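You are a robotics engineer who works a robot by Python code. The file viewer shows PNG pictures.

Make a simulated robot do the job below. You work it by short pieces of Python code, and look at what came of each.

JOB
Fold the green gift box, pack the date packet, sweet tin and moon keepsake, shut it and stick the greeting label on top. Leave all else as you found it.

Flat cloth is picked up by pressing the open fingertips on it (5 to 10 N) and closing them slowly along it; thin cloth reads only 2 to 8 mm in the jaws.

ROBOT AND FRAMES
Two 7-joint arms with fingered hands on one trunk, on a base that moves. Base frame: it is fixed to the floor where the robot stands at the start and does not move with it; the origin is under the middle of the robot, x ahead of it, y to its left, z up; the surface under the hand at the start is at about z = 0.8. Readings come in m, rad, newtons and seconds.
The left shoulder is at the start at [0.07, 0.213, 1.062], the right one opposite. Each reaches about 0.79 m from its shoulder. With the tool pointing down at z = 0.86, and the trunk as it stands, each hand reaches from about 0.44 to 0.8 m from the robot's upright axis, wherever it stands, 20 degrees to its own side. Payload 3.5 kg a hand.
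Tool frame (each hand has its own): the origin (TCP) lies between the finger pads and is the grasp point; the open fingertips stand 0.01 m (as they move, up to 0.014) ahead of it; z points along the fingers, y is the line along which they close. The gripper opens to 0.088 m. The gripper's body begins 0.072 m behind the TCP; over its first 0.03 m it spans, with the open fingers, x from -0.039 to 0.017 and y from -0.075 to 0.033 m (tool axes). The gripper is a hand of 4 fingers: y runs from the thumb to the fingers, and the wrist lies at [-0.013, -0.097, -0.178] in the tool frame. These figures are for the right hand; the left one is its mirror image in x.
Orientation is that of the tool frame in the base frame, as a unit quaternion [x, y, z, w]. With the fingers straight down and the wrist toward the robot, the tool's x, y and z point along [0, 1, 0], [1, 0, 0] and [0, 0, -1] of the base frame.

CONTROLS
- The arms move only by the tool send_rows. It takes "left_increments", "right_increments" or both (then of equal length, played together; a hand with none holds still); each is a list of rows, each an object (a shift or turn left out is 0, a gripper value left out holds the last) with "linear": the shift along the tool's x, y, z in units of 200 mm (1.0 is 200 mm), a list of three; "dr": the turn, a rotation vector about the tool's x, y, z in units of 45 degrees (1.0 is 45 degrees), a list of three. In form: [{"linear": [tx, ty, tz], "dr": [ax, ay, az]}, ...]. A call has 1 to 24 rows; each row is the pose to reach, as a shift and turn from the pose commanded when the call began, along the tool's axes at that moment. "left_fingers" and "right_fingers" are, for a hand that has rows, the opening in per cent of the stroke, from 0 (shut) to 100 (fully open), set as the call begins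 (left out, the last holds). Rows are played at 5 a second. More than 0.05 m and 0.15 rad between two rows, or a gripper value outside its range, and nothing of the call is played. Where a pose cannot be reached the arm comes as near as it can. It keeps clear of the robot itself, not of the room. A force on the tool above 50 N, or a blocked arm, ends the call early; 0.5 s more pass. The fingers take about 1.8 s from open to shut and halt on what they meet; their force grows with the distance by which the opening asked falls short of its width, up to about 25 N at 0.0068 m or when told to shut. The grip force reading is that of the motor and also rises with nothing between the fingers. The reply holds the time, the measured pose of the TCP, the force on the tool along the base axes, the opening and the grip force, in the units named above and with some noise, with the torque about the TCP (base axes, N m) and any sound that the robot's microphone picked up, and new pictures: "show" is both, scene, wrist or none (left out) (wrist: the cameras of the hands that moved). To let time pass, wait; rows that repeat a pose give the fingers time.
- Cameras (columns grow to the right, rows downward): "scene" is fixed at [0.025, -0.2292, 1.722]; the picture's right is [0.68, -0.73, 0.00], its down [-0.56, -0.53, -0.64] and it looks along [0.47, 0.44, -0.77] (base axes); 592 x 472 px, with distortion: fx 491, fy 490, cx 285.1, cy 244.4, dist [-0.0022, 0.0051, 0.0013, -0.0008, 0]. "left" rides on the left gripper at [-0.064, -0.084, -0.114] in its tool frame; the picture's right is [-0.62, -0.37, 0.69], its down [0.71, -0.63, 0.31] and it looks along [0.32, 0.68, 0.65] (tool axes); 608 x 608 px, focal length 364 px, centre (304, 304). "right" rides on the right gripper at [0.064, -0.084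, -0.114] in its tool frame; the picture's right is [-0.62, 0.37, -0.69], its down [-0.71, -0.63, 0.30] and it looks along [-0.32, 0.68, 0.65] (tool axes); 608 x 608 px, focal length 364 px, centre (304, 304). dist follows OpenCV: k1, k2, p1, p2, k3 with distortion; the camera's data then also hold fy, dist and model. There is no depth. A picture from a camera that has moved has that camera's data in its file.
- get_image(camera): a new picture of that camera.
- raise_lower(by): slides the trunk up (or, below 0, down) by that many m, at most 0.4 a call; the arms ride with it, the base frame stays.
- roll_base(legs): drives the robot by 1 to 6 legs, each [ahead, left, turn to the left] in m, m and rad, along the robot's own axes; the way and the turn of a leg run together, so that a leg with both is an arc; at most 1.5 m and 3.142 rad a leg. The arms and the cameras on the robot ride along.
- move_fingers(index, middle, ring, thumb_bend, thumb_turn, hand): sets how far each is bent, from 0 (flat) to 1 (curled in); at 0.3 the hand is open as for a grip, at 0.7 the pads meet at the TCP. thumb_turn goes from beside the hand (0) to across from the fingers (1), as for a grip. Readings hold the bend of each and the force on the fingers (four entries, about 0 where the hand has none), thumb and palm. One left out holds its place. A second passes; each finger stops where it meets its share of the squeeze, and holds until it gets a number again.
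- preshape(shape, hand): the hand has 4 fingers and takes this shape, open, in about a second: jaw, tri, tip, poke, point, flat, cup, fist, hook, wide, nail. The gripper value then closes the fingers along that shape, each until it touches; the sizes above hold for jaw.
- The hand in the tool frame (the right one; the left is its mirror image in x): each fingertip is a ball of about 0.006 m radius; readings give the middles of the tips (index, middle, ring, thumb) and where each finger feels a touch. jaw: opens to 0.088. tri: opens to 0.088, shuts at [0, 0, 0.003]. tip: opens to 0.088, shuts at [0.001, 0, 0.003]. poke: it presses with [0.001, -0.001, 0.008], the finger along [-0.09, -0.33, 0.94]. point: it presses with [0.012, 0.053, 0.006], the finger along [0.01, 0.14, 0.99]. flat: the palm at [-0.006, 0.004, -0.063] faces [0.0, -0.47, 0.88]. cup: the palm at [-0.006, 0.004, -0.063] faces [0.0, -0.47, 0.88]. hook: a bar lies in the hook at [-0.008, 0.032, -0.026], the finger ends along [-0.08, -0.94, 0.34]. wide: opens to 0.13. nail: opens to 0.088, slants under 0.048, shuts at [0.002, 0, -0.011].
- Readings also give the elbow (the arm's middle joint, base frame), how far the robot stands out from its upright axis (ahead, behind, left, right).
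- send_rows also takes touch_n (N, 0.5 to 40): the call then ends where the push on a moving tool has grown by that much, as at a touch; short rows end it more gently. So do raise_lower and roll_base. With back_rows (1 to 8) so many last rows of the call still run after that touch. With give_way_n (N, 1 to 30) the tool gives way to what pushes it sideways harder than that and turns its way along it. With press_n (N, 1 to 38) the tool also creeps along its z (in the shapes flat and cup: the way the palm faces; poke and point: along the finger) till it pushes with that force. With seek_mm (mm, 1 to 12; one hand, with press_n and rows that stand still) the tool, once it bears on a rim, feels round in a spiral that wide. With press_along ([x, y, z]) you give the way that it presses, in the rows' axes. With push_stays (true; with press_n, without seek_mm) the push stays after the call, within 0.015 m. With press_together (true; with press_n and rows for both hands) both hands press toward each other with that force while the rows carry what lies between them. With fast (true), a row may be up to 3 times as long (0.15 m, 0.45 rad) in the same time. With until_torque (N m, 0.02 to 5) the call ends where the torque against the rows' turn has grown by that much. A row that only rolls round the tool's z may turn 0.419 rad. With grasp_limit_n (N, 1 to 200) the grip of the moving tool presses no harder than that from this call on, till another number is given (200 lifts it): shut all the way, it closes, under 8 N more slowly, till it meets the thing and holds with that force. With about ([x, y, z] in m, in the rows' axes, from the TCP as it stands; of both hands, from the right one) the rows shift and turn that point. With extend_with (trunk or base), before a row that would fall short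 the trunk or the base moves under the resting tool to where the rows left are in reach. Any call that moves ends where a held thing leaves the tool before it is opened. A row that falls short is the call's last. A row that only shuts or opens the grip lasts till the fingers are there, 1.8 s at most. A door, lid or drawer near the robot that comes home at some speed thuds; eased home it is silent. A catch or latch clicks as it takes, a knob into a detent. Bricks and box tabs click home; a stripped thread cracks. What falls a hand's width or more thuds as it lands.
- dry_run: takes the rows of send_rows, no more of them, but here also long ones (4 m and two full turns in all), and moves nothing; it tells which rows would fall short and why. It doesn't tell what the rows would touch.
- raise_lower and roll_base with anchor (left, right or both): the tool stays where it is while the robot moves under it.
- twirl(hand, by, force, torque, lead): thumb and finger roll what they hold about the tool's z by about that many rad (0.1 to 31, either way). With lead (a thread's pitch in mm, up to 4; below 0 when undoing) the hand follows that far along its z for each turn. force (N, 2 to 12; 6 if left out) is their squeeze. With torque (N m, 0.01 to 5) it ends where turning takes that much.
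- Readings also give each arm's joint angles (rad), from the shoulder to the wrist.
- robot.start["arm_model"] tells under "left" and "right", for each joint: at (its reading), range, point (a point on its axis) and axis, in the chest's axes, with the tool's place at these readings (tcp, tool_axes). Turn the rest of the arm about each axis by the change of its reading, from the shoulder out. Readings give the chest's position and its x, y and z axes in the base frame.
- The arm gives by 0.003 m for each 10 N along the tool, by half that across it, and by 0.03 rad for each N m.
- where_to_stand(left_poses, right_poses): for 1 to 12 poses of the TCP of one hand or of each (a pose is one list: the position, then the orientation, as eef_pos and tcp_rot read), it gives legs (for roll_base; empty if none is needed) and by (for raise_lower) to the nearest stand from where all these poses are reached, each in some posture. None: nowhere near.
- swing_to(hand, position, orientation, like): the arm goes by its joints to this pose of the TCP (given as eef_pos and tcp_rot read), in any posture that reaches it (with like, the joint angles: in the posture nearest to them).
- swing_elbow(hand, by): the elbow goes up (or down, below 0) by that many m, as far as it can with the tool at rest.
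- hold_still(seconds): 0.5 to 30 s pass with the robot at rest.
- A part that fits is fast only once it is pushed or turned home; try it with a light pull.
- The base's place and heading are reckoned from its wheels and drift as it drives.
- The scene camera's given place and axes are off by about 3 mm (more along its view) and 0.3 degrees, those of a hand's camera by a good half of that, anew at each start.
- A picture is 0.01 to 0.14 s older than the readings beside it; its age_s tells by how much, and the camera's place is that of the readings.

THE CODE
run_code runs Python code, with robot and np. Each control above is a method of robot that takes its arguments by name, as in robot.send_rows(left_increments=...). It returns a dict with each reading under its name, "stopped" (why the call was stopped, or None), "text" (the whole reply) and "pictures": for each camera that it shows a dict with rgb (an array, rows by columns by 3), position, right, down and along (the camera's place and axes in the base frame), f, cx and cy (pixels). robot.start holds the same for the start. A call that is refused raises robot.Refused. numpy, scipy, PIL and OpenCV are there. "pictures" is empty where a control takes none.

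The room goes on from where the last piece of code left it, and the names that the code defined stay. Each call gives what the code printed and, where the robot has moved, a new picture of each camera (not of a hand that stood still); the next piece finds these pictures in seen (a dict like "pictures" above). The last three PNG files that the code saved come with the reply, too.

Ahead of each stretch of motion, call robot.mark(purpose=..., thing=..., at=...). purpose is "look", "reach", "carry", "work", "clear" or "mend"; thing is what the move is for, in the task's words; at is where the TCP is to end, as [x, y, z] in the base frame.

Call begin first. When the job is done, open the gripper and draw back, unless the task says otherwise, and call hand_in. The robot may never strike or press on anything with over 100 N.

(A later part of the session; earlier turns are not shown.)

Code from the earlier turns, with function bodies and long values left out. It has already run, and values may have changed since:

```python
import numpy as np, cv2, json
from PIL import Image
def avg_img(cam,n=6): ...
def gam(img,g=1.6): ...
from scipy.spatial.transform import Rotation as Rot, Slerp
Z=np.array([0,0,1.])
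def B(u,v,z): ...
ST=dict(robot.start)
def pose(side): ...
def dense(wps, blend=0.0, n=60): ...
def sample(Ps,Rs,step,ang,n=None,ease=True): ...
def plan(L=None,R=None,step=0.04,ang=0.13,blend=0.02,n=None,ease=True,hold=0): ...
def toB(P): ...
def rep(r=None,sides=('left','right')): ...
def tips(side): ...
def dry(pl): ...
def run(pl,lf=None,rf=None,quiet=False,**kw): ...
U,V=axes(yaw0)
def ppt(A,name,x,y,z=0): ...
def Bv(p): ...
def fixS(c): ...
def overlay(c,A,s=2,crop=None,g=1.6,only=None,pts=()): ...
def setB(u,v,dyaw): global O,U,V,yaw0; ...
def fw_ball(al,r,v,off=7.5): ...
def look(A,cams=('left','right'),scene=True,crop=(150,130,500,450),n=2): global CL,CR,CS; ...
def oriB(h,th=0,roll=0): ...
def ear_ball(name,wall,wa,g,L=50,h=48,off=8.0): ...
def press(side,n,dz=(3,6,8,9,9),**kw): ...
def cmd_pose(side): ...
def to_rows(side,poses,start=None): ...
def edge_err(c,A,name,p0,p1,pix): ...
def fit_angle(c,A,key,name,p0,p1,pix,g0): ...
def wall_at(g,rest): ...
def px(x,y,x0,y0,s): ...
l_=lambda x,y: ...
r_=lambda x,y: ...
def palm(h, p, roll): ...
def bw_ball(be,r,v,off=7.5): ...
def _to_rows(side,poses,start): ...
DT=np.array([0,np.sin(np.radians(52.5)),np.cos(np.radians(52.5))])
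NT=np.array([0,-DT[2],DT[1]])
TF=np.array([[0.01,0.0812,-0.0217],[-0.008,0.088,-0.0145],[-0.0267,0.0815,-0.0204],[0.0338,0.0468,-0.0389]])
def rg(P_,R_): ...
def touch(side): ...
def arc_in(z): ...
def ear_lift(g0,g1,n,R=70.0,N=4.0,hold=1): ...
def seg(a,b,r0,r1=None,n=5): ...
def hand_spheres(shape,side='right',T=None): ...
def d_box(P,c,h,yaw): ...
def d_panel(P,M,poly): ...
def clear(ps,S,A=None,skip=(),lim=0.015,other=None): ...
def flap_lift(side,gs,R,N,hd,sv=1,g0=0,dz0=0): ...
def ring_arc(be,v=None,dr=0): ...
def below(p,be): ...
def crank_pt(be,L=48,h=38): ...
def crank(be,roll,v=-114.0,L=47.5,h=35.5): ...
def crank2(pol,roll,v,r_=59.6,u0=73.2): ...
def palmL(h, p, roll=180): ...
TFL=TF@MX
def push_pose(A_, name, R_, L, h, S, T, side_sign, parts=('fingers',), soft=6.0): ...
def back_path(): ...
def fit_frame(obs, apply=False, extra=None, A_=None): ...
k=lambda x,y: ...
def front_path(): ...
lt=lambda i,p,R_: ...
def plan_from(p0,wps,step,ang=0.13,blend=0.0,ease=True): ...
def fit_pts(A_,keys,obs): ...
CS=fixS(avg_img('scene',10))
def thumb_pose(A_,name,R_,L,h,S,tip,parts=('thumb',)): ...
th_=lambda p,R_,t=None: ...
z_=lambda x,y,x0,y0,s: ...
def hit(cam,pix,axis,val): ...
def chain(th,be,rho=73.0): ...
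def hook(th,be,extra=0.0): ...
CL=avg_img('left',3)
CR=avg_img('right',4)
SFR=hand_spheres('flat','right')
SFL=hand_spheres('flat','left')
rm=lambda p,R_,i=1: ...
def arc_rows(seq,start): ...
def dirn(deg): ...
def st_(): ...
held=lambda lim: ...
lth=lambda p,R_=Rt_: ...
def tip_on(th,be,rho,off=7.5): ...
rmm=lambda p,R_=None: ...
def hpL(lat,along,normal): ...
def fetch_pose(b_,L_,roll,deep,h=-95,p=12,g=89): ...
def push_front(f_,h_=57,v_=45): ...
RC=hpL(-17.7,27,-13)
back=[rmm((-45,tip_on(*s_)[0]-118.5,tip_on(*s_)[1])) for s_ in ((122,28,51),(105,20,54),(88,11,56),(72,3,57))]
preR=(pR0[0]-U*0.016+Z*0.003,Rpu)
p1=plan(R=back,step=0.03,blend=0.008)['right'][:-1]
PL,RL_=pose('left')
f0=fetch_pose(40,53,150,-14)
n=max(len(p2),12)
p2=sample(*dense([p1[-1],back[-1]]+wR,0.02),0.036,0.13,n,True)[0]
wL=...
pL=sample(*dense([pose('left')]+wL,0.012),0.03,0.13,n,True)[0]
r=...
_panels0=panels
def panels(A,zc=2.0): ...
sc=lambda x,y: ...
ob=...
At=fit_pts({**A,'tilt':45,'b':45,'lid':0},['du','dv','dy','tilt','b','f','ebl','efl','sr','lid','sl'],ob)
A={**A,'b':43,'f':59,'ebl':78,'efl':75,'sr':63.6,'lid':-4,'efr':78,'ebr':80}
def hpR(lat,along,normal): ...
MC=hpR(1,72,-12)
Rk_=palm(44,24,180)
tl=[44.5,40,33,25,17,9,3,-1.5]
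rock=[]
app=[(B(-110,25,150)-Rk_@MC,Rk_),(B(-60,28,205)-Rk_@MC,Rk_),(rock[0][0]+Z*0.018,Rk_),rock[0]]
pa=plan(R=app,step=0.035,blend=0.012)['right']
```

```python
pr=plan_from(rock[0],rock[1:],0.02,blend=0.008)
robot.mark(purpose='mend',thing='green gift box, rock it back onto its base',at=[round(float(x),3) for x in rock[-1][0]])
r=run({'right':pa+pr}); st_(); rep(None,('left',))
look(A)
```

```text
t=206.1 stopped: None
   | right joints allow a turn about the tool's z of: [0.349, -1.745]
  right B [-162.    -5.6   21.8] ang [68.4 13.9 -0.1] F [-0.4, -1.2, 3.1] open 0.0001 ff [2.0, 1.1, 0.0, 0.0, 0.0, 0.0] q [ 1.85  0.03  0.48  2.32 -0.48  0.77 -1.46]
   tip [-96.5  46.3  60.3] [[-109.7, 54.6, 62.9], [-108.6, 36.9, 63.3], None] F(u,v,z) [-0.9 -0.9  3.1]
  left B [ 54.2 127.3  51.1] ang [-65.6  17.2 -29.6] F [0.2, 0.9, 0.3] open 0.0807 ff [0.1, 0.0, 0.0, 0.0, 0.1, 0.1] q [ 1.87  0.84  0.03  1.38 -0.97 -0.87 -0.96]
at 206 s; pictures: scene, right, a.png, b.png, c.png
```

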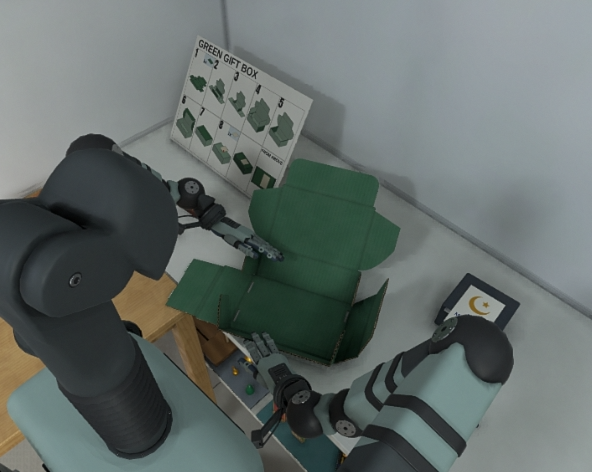

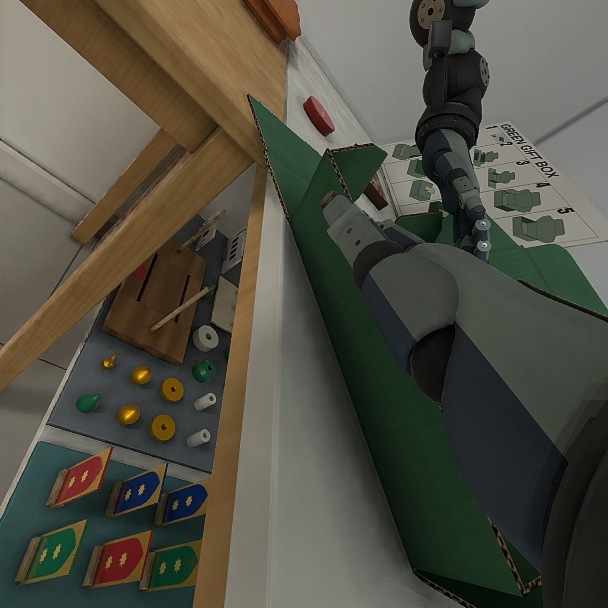

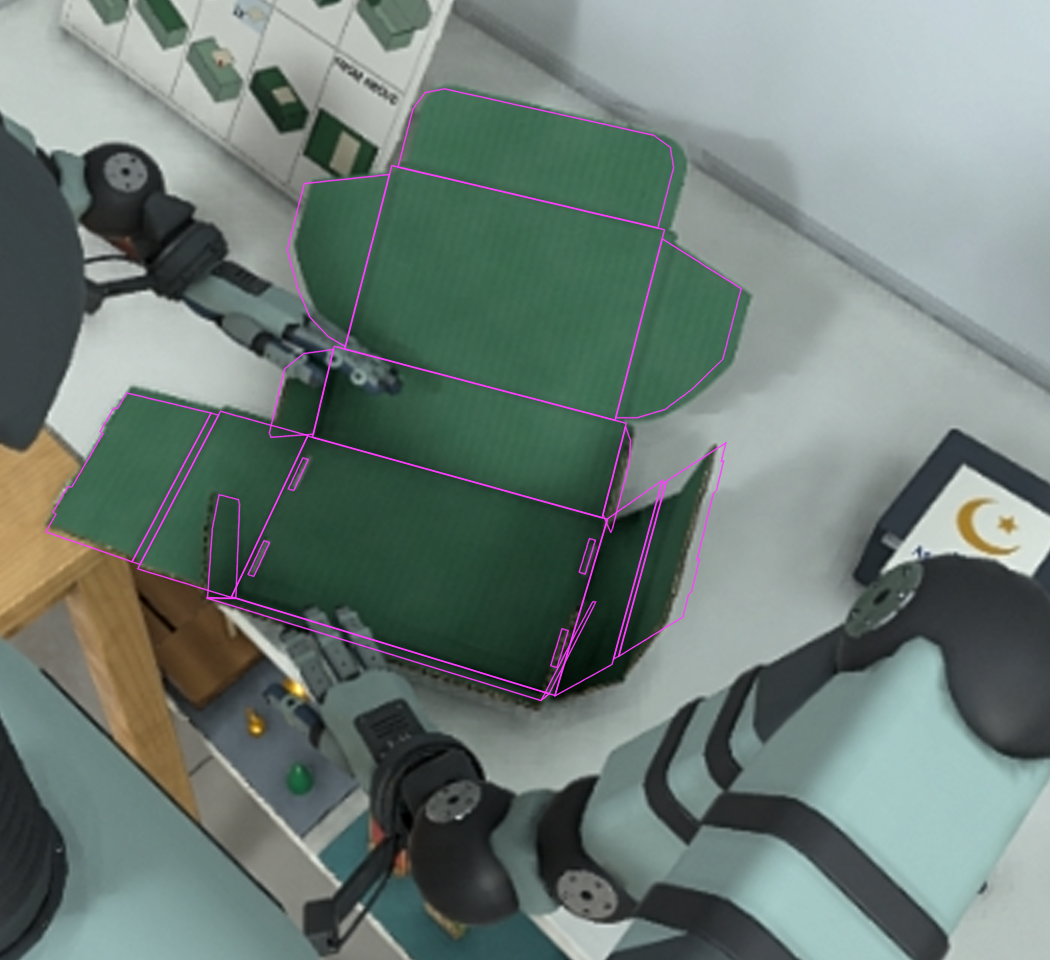

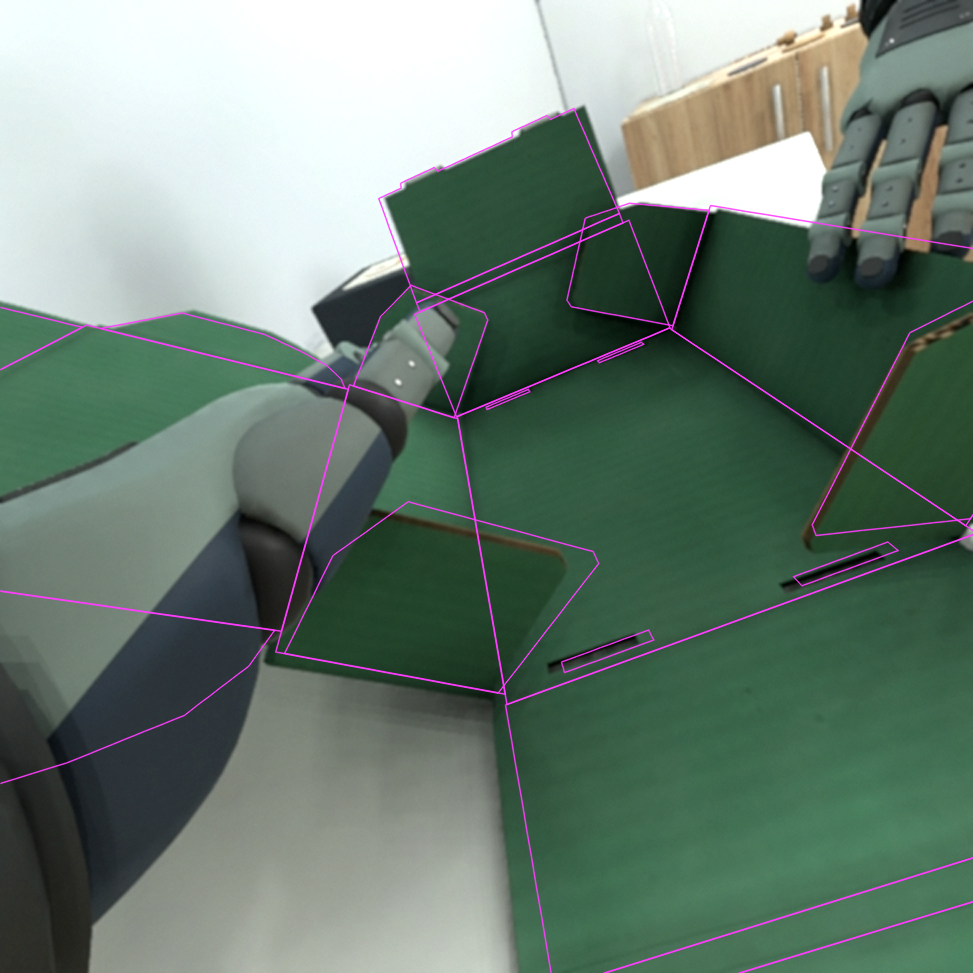

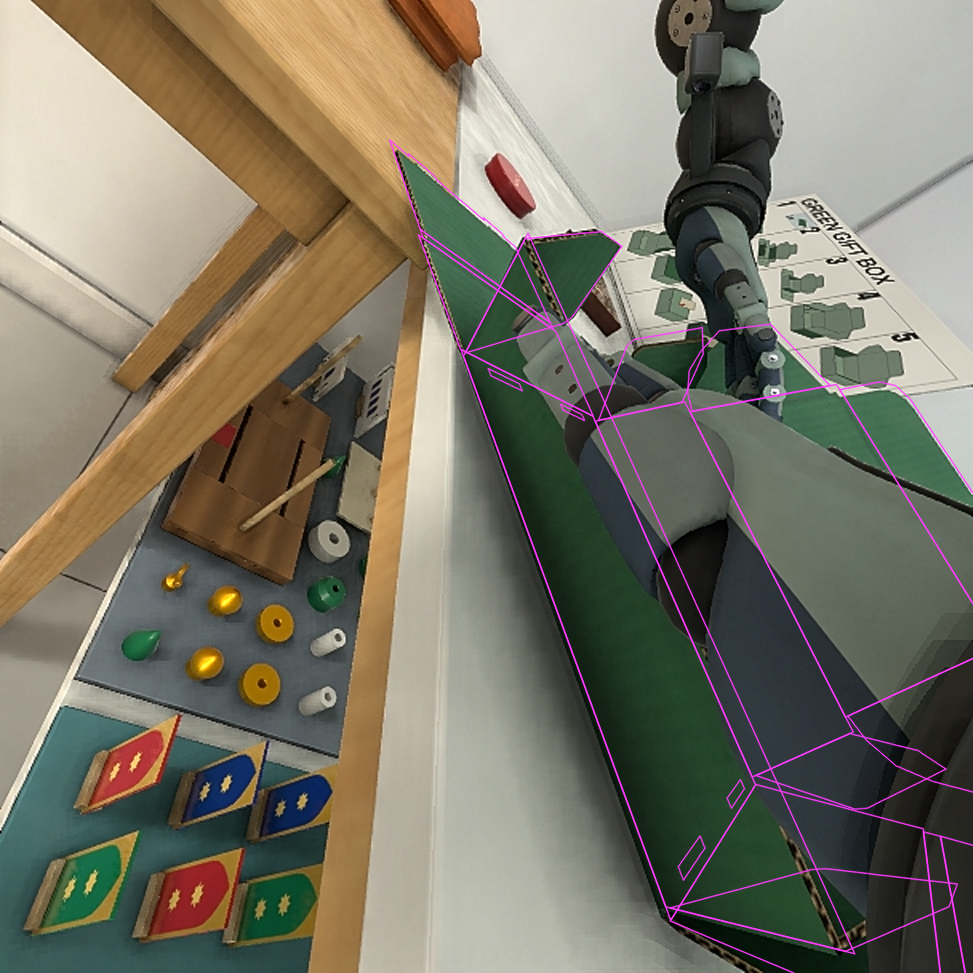

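```python
import inspect
print(A)
st_()
```

```text
{'f': 59, 'efl': 75, 'efr': 78, 'b': 43, 'lid': -4, 'ebl': 78, 'ebr': 80, 'sr': 63.6, 'tr': 0, 'ir': 0}
   tip [-96.5  46.3  60.3] [[-109.7, 54.6, 62.9], [-108.6, 36.9, 63.3], None] F(u,v,z) [-0.9 -0.9  3.1]
at 206 s; pictures: none, as the robot has not moved
```

```python
look(A,('scene','left','right'))
```

```text
at 206 s; pictures: a.png, b.png, c.png
```

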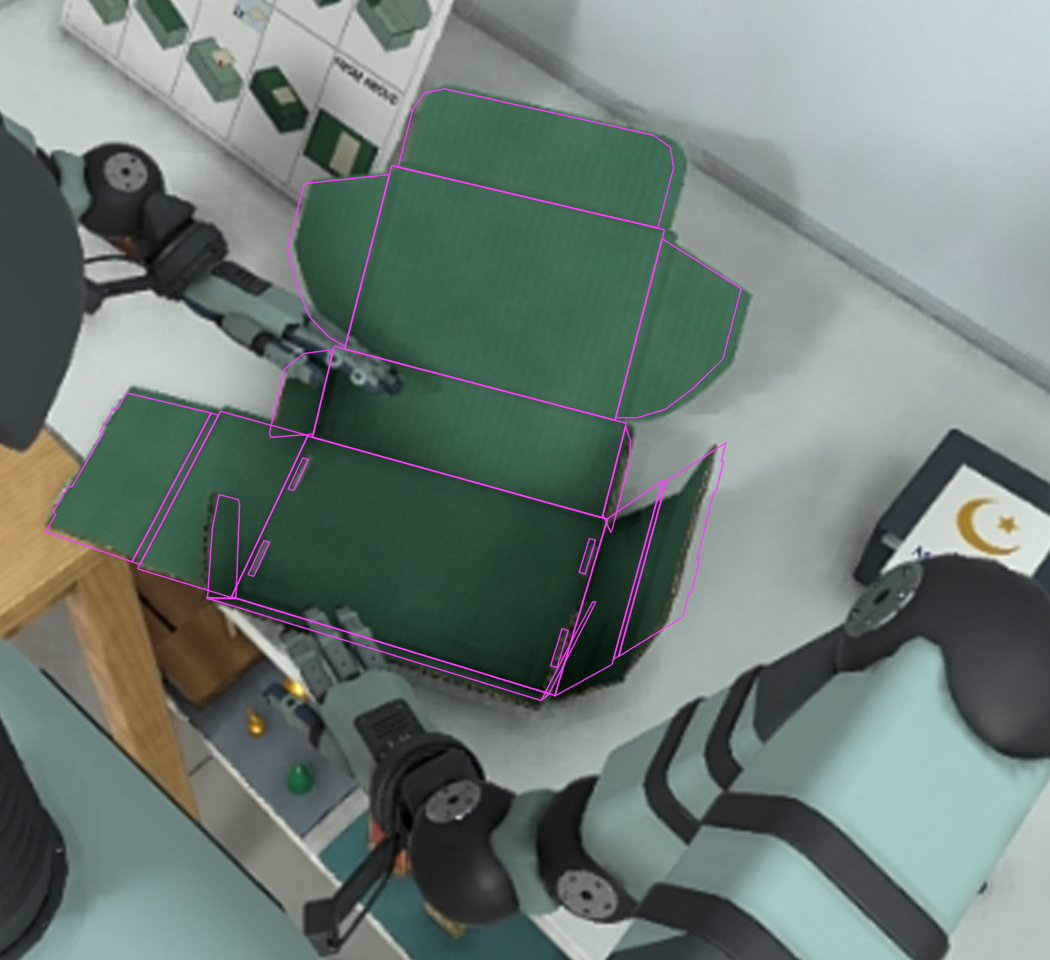

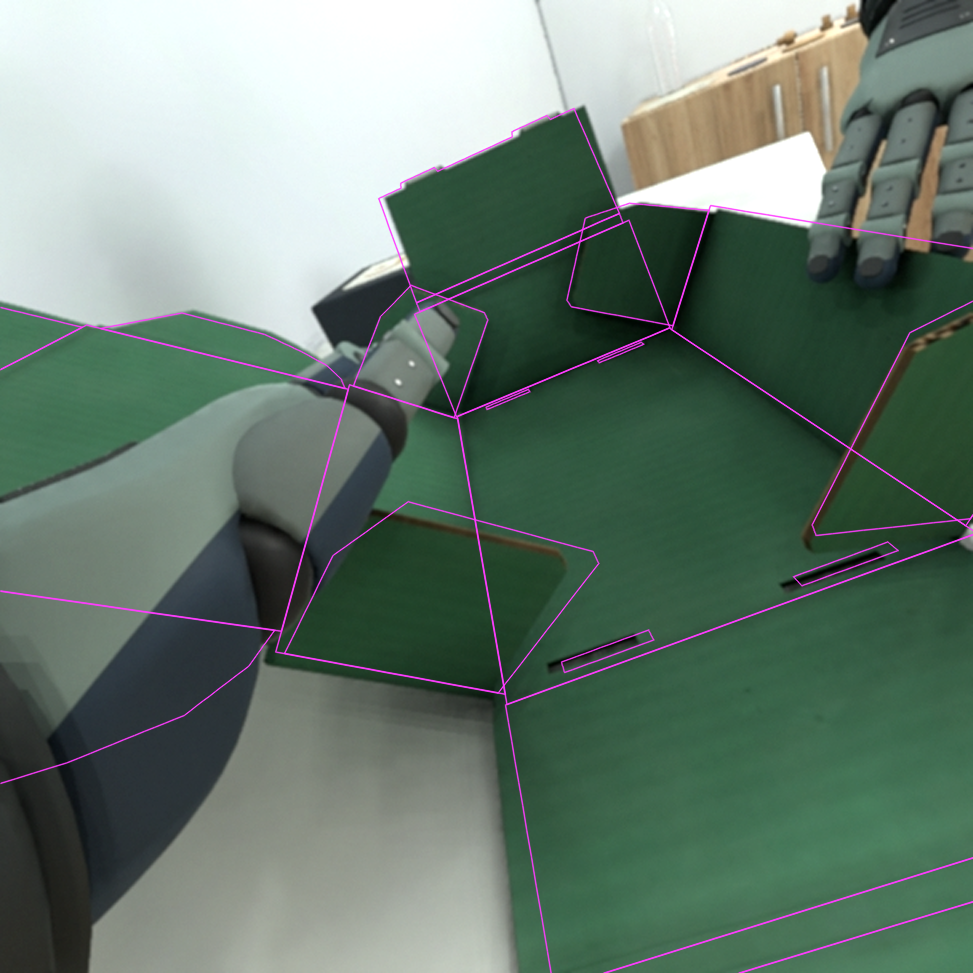

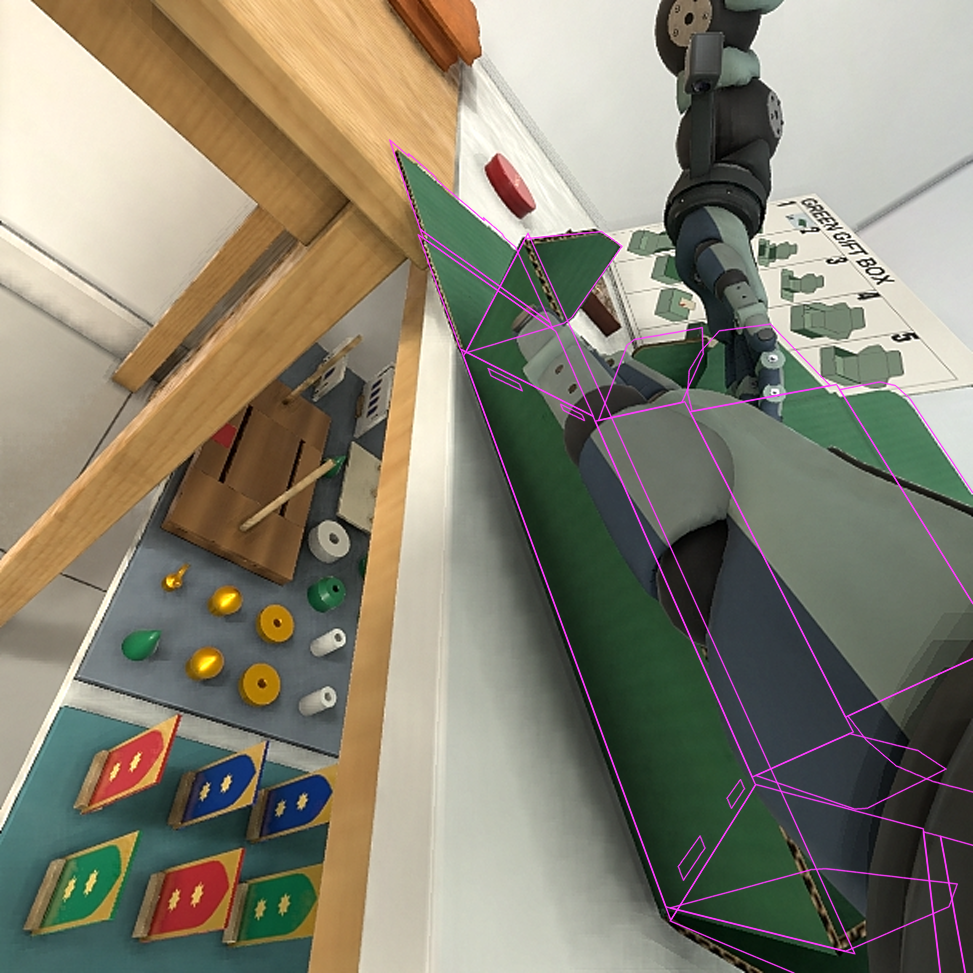

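```python
CL=avg_img('left',6)
im=cv2.resize(gam(CL['rgb'],2.0),None,fx=3,fy=3,interpolation=cv2.INTER_CUBIC)
Image.fromarray(im[900:1450,450:1824]).save('a.png')
Image.fromarray(im[150:900,650:1700]).save('b.png')
CS=fixS(avg_img('scene',6)); Image.fromarray(cv2.resize(gam(CS['rgb'],1.8),None,fx=3,fy=3,interpolation=cv2.INTER_CUBIC)[390:1200,450:1400]).save('c.png')
print(TFL*1000, RC*1000, DT, NT)
print(ST['left_fingertips'], ST['right_fingertips'])
```

```text
[[-10.   81.2 -21.7]
 [  8.   88.  -14.5]
 [ 26.7  81.5 -20.4]
 [-33.8  46.8 -38.9]] [ 26.7     33.3344 -56.877 ] [0.     0.7934 0.6088] [ 0.     -0.6088  0.7934]
[[-0.0093, 0.0798, -0.0205], [0.009, 0.087, -0.0134], [0.0272, 0.0791, -0.0155], [-0.0345, 0.0478, -0.0387]] [[0.0104, 0.0816, -0.021], [-0.0084, 0.09, -0.0173], [-0.0265, 0.0818, -0.0213], [0.0336, 0.0484, -0.0397]]
at 206 s; pictures: a.png, b.png, c.png
```

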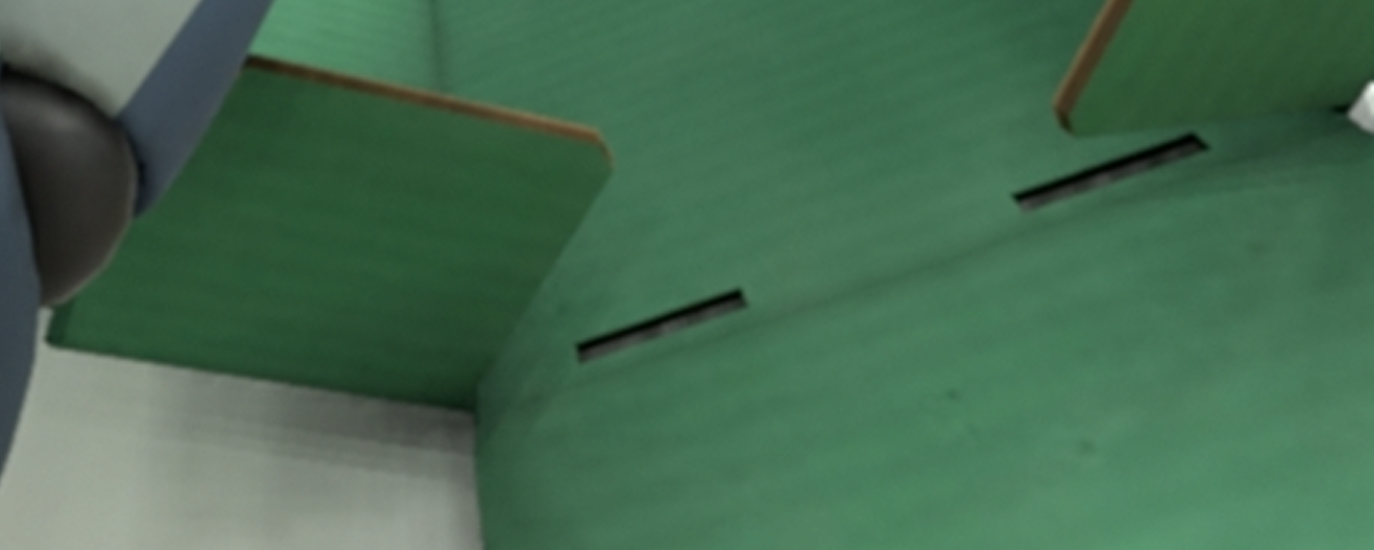

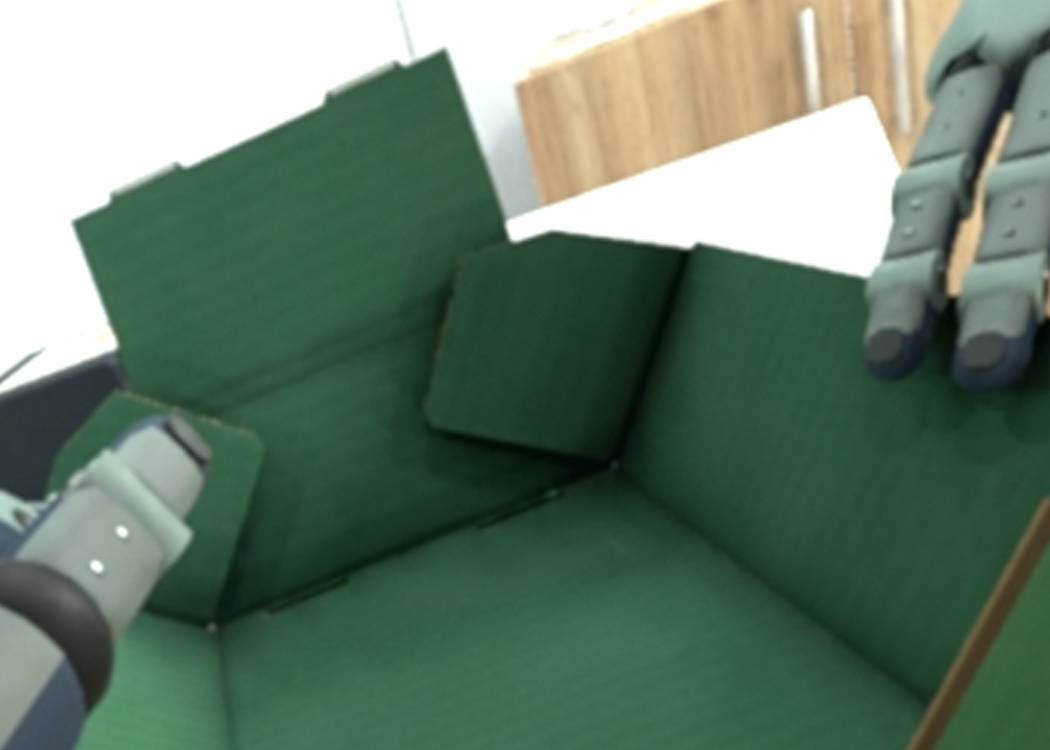

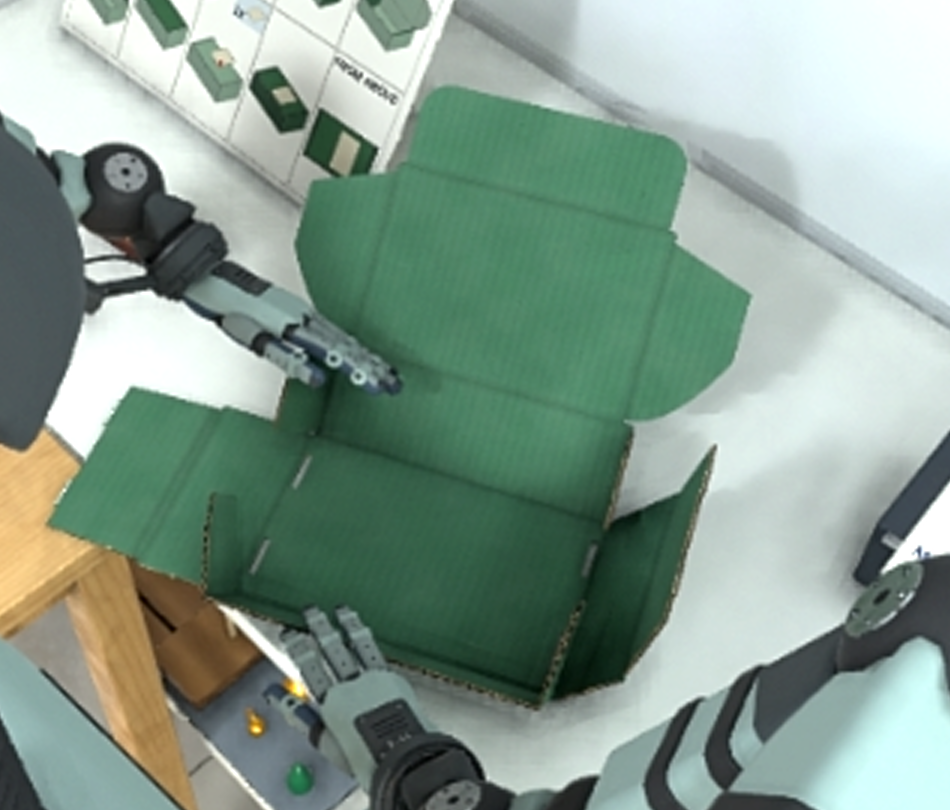

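```python
a_=lambda x,y:z_(x,y,150,300,3); b_=lambda x,y:z_(x,y,650/3,50,3)
obs=[(CL,a_(576,344),(54,110,2.5)),(CL,a_(742,289),(24,110,2.5)),(CL,a_(747,304),(24,114.5,2.5)),(CL,a_(580,364),(54,114.5,2.5)),
(CL,a_(1012,197),(-24,110,2.5)),(CL,a_(1195,132),(-54,110,2.5)),(CL,a_(1210,147),(-54,114.5,2.5)),(CL,a_(1022,212),(-24,114.5,2.5)),
(CL,b_(213,627),(74,-116.5,2.5)),(CL,b_(615,465),(-74,-116.5,2.5))]
fit_frame(obs)
obs2=[(CS,sc(309,457),(54,112.2,2)),(CS,sc(296,487),(24,112.2,2)),(CS,sc(267,540),(-24,112.2,2)),(CS,sc(251,574),(-54,112.2,2)),(CS,sc(595,544),(54,-112.2,2)),(CS,sc(585,575),(24,-112.2,2))]
fit_frame(obs2)
fit_frame(obs+obs2[-2:],apply=True)
A=fit_pts(A,['b','ebl'],[(CL,a_(612,165),'ebl',(66.5,-2.5,-1)),(CL,a_(600,133),'ebl',(69.5,-6,0)),(CL,a_(47,342),'ebl',(0,-70,0)),(CL,a_(248,62),'ebl',(69.5,-54,0))][:3])
A=fit_pts(A,['f','efl','efr'],[(CL,a_(1071,132),'efl',(66.5,2.5,-1)),(CL,a_(1056,108),'efl',(69.5,6,0)),(CL,b_(697,243),'f',(72.5,114.5,0)),(CL,b_(553,232),'efr',(46,-66,0)),(CL,b_(462,255),'efr',(69.5,-54,0)),(CL,b_(430,427),'efr',(67.5,-3,0))])
A=fit_pts(A,['sr','tr'],[(CL,b_(74,221),'ir',(71,68,0)),(CL,b_(445,48),'ir',(71,-68,0)),(CS,sc(716,445),'ir',(71,68,0)),(CS,sc(625,680),'sr',(73,-75,0))])
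A=fit_pts(A,['ebr'],[(CL,b_(122,392),'ebr',(69.5,54,0)),(CL,b_(262,440),'ebr',(69.5,5,0))])
print(A)
look(A,('left',))
```

```text
du,dv,dyaw [ 1.22 -0.31 -1.76] res mm [[0.1, -0.2], [-0.5, -0.3], [-0.0, 0.4], [0.1, -0.2], [0.0, -0.5], [-0.5, 0.1], [0.0, 0.4], [0.7, -0.0], [0.6, 0.4], [-0.2, 0.6]]
du,dv,dyaw [ 0.2  -1.51 -1.12] res mm [[0.4, 0.3], [-1.3, 0.9], [1.5, -0.3], [1.1, -0.6], [-0.4, -0.9], [-1.1, 1.0]]
du,dv,dyaw [ 1.24 -0.6  -1.74] res mm [[0.0, -0.4], [-0.6, -0.5], [-0.1, 0.2], [0.1, -0.4], [-0.1, -0.7], [-0.7, -0.1], [-0.2, 0.2], [0.6, -0.2], [0.6, 0.3], [-0.4, 0.6], [-0.8, -0.8], [-1.8, 1.0]]
O [0.4389 0.1372 0.8   ] yaw 22.537782419271625
{'b': np.float64(39.4), 'ebl': np.float64(78.6)} [[-0.2, -0.4], [-0.7, 0.6], [2.3, -0.7]]
{'f': np.float64(57.8), 'efl': np.float64(72.4), 'efr': np.float64(88.5)} [[-0.4, 0.1], [0.3, 0.1], [0.2, -1.9], [-0.8, -0.6], [1.2, 0.8], [-0.2, -0.5]]
{'sr': np.float64(52.9), 'tr': np.float64(26.3)} [[-0.7, 0.4], [0.3, 0.8], [-0.5, 0.8], [-0.8, -0.3]]
{'ebr': np.float64(90.3)} [[-2.9, 0.4], [-0.6, -0.5]]
{'f': np.float64(57.770140470012755), 'efl': np.float64(72.42663184071738), 'efr': np.float64(88.51321227285892), 'b': np.float64(39.42730435186855), 'lid': -4, 'ebl': np.float64(78.55053671063098), 'ebr': np.float64(90.33170772957531), 'sr': np.float64(52.85629840051174), 'tr': np.float64(26.303511763496196), 'ir': 0}
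at 206 s; pictures: a.png, b.png
```

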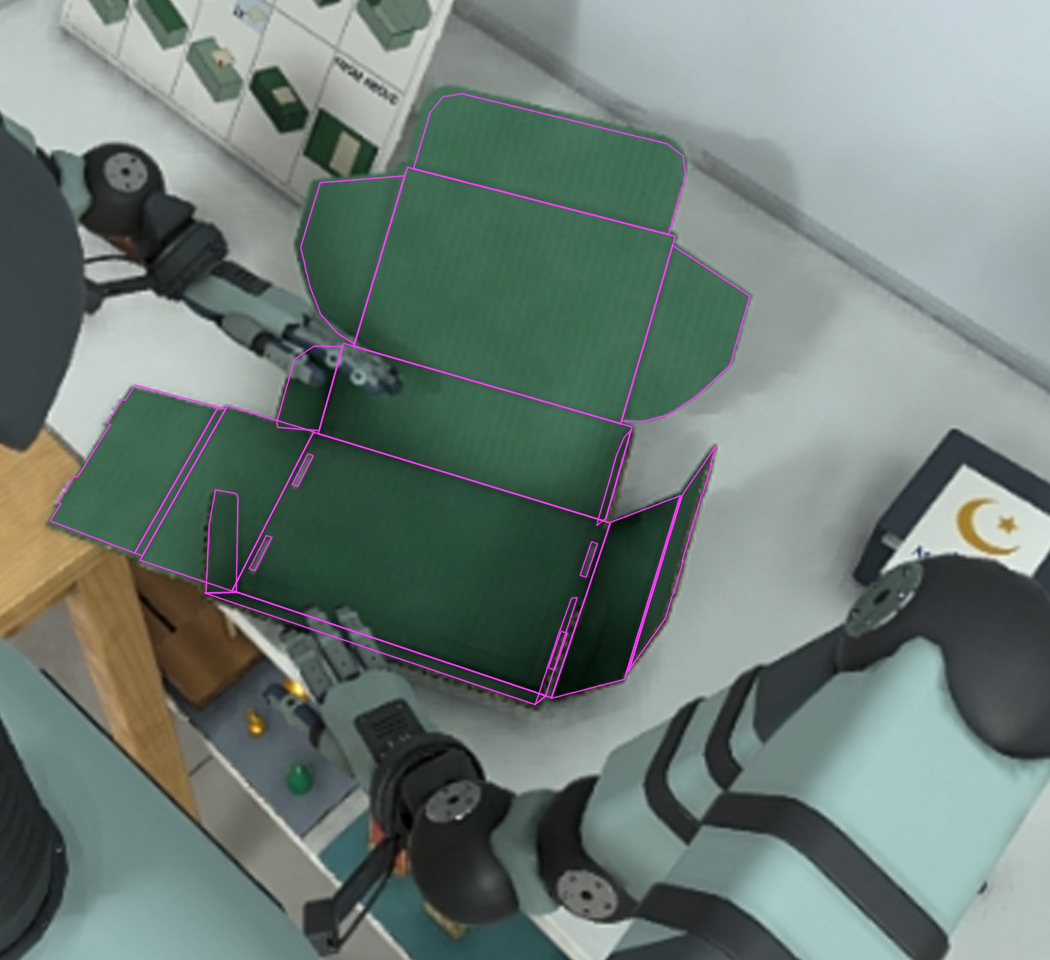

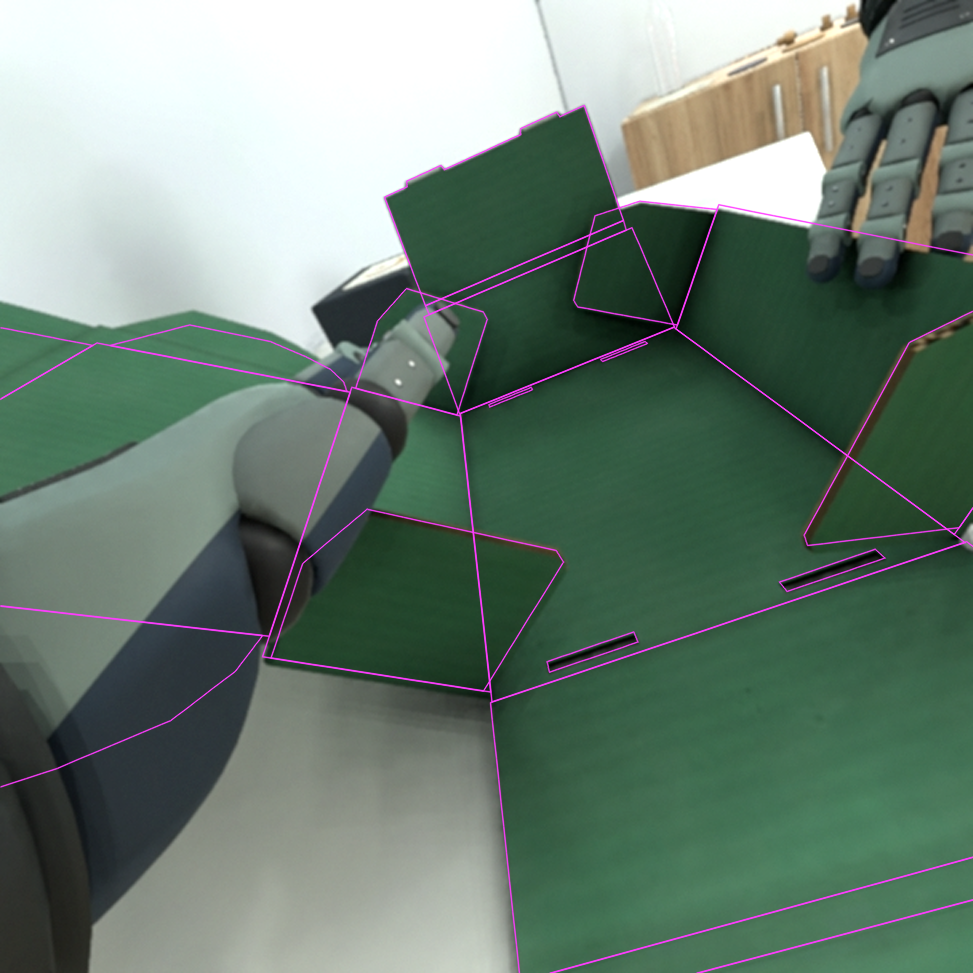

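```python
A['lid']=-2
print(np.round(toB(pose('left')[0]),1),np.round(toB(pose('right')[0]),1), np.round(toB(pose('left')[0]+pose('left')[1]@RC),1))
for b_,L_,ro,de in [(39.4,53,150,-6),(39.4,53,150,1),(50,52.5,150,1.5),(60,52,152,2),(70,51,155,2),(80,50,158,2.5),(88,49,160,2.5),(88,49,171.5,2.5)]:
    P=fetch_pose(b_,L_,ro,de,g=79)
    f_=np.interp(b_,[55,84],[58,87])
    print(b_,np.round(toB(P[0]),1),'ring',np.round(toB(P[0]+P[1]@RC),1),'thumb',np.round(toB(P[0]+P[1]@TFL[3]),1),clear([P],SFL,{**A,'b':b_,'f':f_,'ebl':79},other=(SFR,push_front(f_))))
Rpu=palm(55,35,178)
for f_ in (58,65,75,87):
    P=push_front(f_); print(f_,np.round(toB(P[0]),1),[np.round(toB(P[0]+P[1]@t),1).tolist() for t in TF],clear([P],SFR,{**A,'f':f_}))
print([np.round(toB(t),1).tolist() for t in tips('right')], np.degrees(Rot.from_matrix(pose('right')[1].T@Rpu).magnitude()))
```

```text
[ 49.  129.4  51.1] [-163.   -10.    21.8] [104.6 119.2  94.2]
39.4 [ 39.9 131.7  50.5] ring [ 95.4 125.8  94.6] thumb [ 37.9 104.4 114.5] {'body/ebl': (10, 0), 'fingers/ebl': (7, 0)}
39.4 [ 37.  131.1  44.1] ring [ 92.6 125.2  88.2] thumb [ 35.  103.8 108.2] {'body/ebl': (4, 0), 'fingers/ebl': (0, 0)}
50 [ 21.3 130.9  45.4] ring [ 76.8 125.1  89.4] thumb [ 19.3 103.7 109.4] {'body/ebl': (5, 0), 'fingers/ebl': (-1, 0)}
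60 [  8.2 131.1  42.1] ring [ 62.1 124.9  88. ] thumb [  3.8 104.  106. ] {'body/ebl': (5, 0), 'fingers/ebl': (-1, 0)}
70 [ -3.  131.2  36. ] ring [ 48.5 124.8  84.7] thumb [-10.9 104.5  99.8] {'body/ebl': (5, 0), 'fingers/ebl': (-1, 0)}
80 [-13.2 131.3  27.5] ring [ 35.7 124.5  78.8] thumb [-24.6 105.   90.9] {'body/ebl': (4, 0), 'fingers/ebl': (-2, 0)}
88 [-20.6 131.3  20.2] ring [ 26.4 124.3  73.1] thumb [-34.4 105.3  83.3] {'body/ebl': (4, 0), 'fingers/ebl': (-2, 0), 'thumb/efl': (8, 0)}
88 [ -9.1 132.1  12. ] ring [ 26.4 124.3  73.1] thumb [-36.  107.9  71.5] {'body/efl': (11, 0), 'body/ebl': (4, 0), 'fingers/efl': (12, 0), 'fingers/ebl': (-2, 0), 'thumb/efl': (-4, 0)}
58 [-180.5   -3.9   23.4] [[-140.7, 66.3, 48.8], [-122.1, 61.6, 41.4], [-110.9, 45.0, 46.5], [-180.2, 51.7, 65.2]] {'fingers/f': (-1, 0)}
65 [-174.8   -3.9   27.5] [[-135.0, 66.3, 52.9], [-116.4, 61.6, 45.5], [-105.2, 45.0, 50.6], [-174.5, 51.7, 69.3]] {'fingers/f': (0, 0)}
75 [-165.9   -3.9   32. ] [[-126.1, 66.3, 57.5], [-107.5, 61.6, 50.1], [-96.3, 45.0, 55.2], [-165.6, 51.7, 73.9]] {'fingers/f': (0, 0)}
87 [-154.3   -3.9   35.4] [[-114.5, 66.3, 60.9], [-96.0, 61.6, 53.5], [-84.7, 45.0, 58.5], [-154.1, 51.7, 77.2]] {'fingers/f': (0, 0)}
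[[-118.9, 50.6, 61.8], [-99.1, 43.9, 60.3], [-92.3, 24.9, 62.3], [-161.1, 40.4, 71.9]] 14.172127950363134
at 206 s; pictures: none, as the robot has not moved
```

```python
wl=[fetch_pose(39.4,53,150,-4,g=79)]+[fetch_pose(b_,L_,ro,de,g=79) for b_,L_,ro,de in [(39.4,53,150,1),(45,53,150,1.5),(50,52.5,150,1.5),(56,52,151,2),(63,51.5,153,2)]]
robot.mark(purpose='work',thing='green gift box back wall',at=wl[-1][0].tolist())
r=run(plan(L=wl,step=0.006,blend=0.003))
print(touch('left'),np.round([np.dot(ST['left_force'],a) for a in (U,V,Z)],1)); st_()
A['b']=63; look(A,('left',))
```

```text
t=208.4 stopped: None
   | left joints allow a turn about the tool's z of: [0.873, -5.411]
  left B [  4.1 130.4  42.3] ang [-66.1  21.2 -26.4] F [1.2, 0.6, -0.5] open 0.0807 ff [0.0, 0.1, 0.7, 0.1, 0.0, 0.1] q [ 1.95  0.84 -0.14  1.62 -1.   -0.71 -1.18]
[None, None, [56.8, 128.7, 86.8], None] [ 1.3  0.1 -0.5]
   tip [-99.6  43.1  59.3] [[-112.7, 51.5, 62.3], [-111.1, 34.2, 63.3], None] F(u,v,z) [-0.9 -0.1  2.9]
at 208 s; pictures: scene, left, a.png, b.png
```

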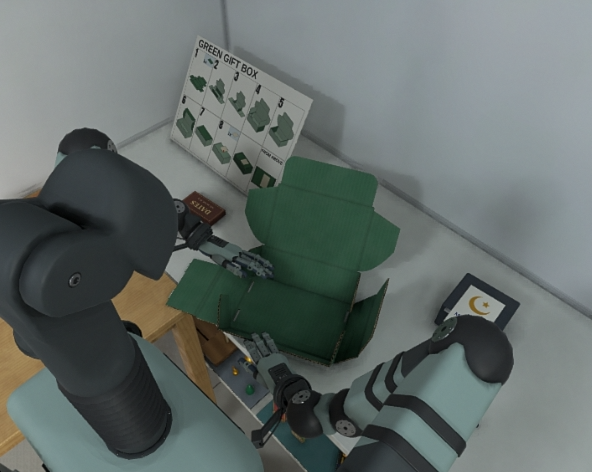

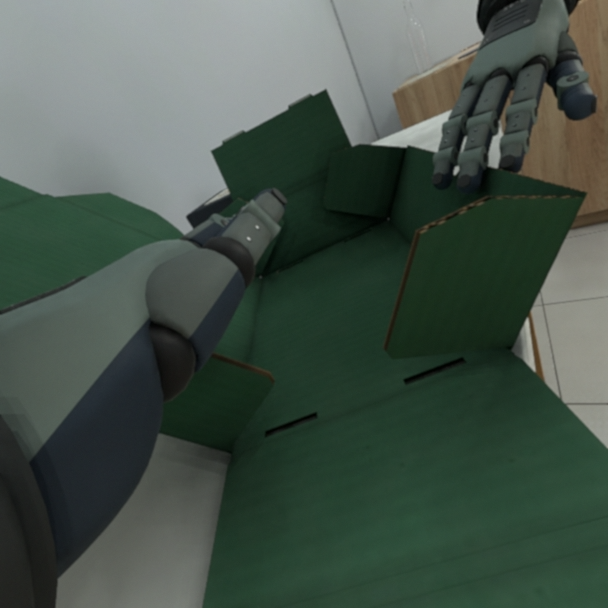

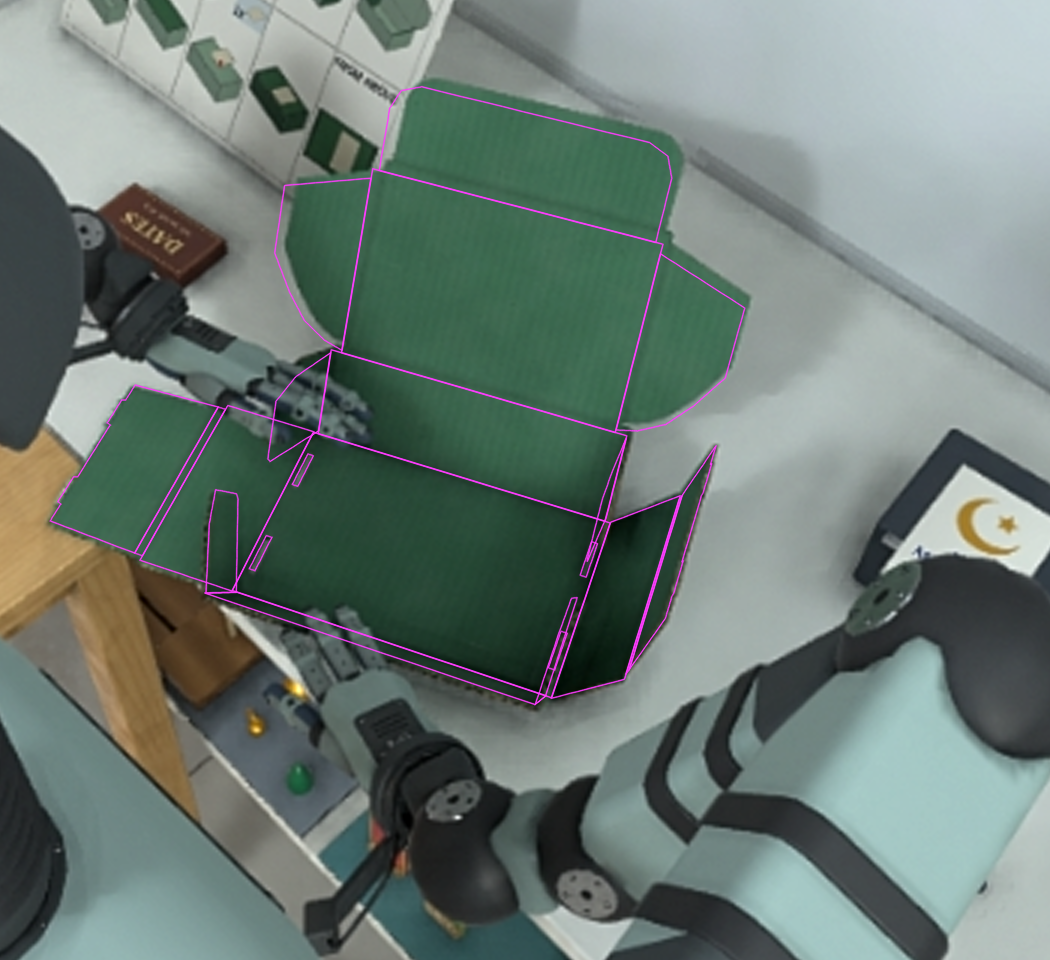

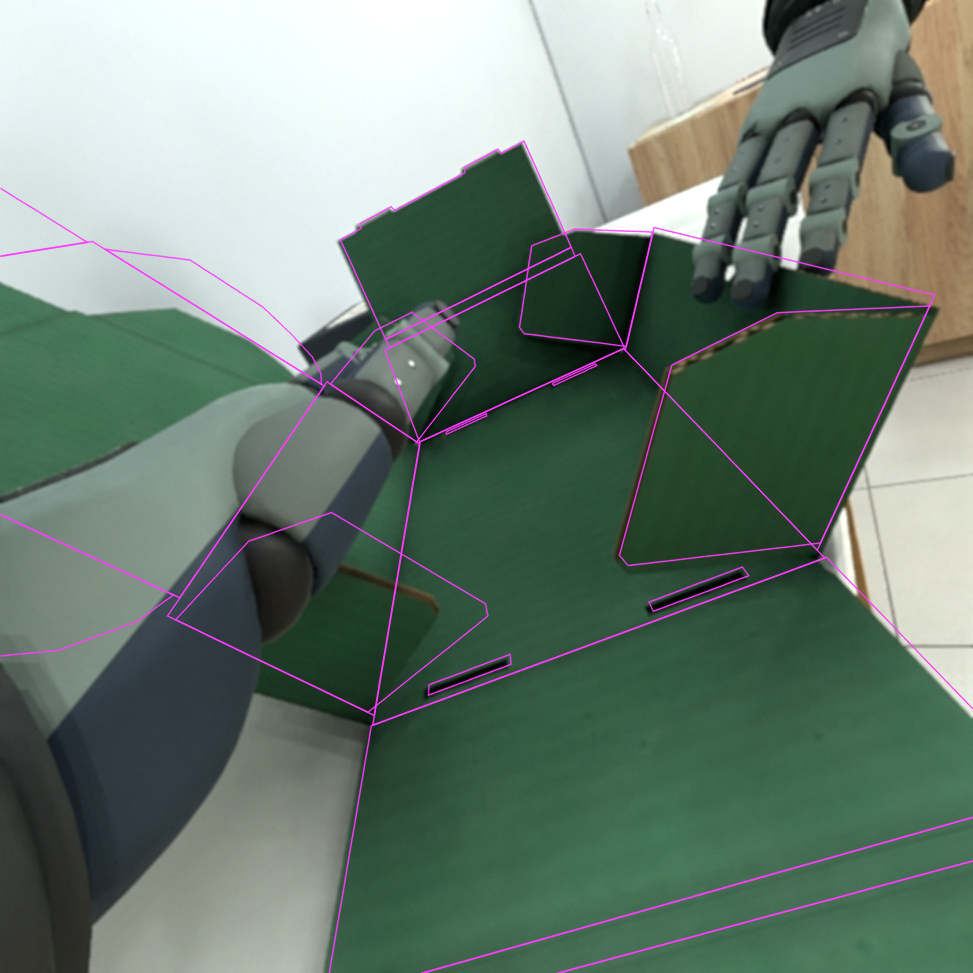

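```python
A=fit_pts(A,['b','ebl'],[(CL,k(438,611),'ebl',(66.5,-2.5,-1)),(CL,k(432,596),'ebl',(69.5,-6,0))])
print([np.round(ppt(A,'ebl',*p),1).tolist() for p in ((46,-66),(69.5,-54))], ST['left_fingertips'], np.round(toB(pose('left')[0]+pose('left')[1]@RC),1), np.round(toB(cmd_pose('left')[0]+cmd_pose('left')[1]@RC),1))
print(r['text'])
CR=avg_img('right',4)
Image.fromarray(overlay(CR,A,5,(360,120,520,280),1.2,only=['ebl','b'])).save('a.png')
Image.fromarray(overlay(CL,A,1.6)).save('b.png')
```

```text
{'b': np.float64(49.6), 'ebl': np.float64(75.6)} [[0.2, -0.2], [-0.2, 0.2]]
[[83.3, 125.9, 81.1], [58.2, 131.8, 86.7]] [[-0.0093, 0.0798, -0.0205], [0.009, 0.087, -0.0134], [0.0283, 0.0823, -0.0215], [-0.0345, 0.0478, -0.0387]] [ 57.3 124.2  89.1] [ 57.3 124.2  89.1]
t: 208.4
left_eef_pos: [0.3927, 0.2592, 0.8423]
left_tcp_rot: [0.922, 0.243, -0.177, 0.243]
left_force: [1.2, 0.6, -0.5]
left_ft_torque: [0.0, -0.02, 0.0]
left_opening: 0.0807
left_gripper_force: 0.1
left_shape: flat
left_bend: [0.01, 0.01, 0.0, 0.32, 0.0]
left_finger forces: [0.0, 0.1, 0.7, 0.1, 0.0, 0.1]
left_fingertips: [[-0.0093, 0.0798, -0.0205], [0.009, 0.087, -0.0134], [0.0283, 0.0823, -0.0215], [-0.0345, 0.0478, -0.0387]]
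left_touch: [-, -, [0.0274, 0.0283, -0.0567], -]
left_joint angles: [1.948, 0.836, -0.145, 1.618, -1.005, -0.707, -1.178]
left_elbow: [0.2634, 0.4345, 1.1863]
right_eef_pos: [0.2923, 0.0656, 0.8218]
right_tcp_rot: [0.185, 0.975, 0.119, 0.024]
right_force: [-0.8, -0.4, 2.9]
right_ft_torque: [0.09, -0.11, 0.07]
right_opening: 0.0001
right_gripper_force: 0.1
right_shape: flat
right_bend: [0.0, 0.0, 0.0, 0.32, 0.0]
right_finger forces: [2.2, 1.5, 0.0, 0.0, 0.1, 0.0]
right_fingertips: [[0.0104, 0.0816, -0.021], [-0.0088, 0.0887, -0.0166], [-0.0265, 0.0818, -0.0213], [0.0336, 0.0484, -0.0397]]
right_touch: [[0.0065, 0.0864, -0.0203], [-0.0067, 0.0757, -0.0239], -, -]
right_joint angles: [1.85, 0.031, 0.48, 2.318, -0.476, 0.771, -1.459]
right_elbow: [0.3619, -0.2088, 1.2004]
left joints allow a turn about the tool's z of: [0.873, -5.411]
trunk travel left (down, up): [-0.705, 0.135]
robot x, y, heading: [-0.0011, 0.0012, 0.006]
stands out: [0.474, 0.265, 0.532, 0.276]
chest position: [0.0033, 0.0023, 1.1424]
chest axes: [[1.0, 0.0, -0.0026], [0.0, 1.0, -0.0013], [0.0026, 0.0013, 1.0]]
at 208 s; pictures: a.png, b.png
```

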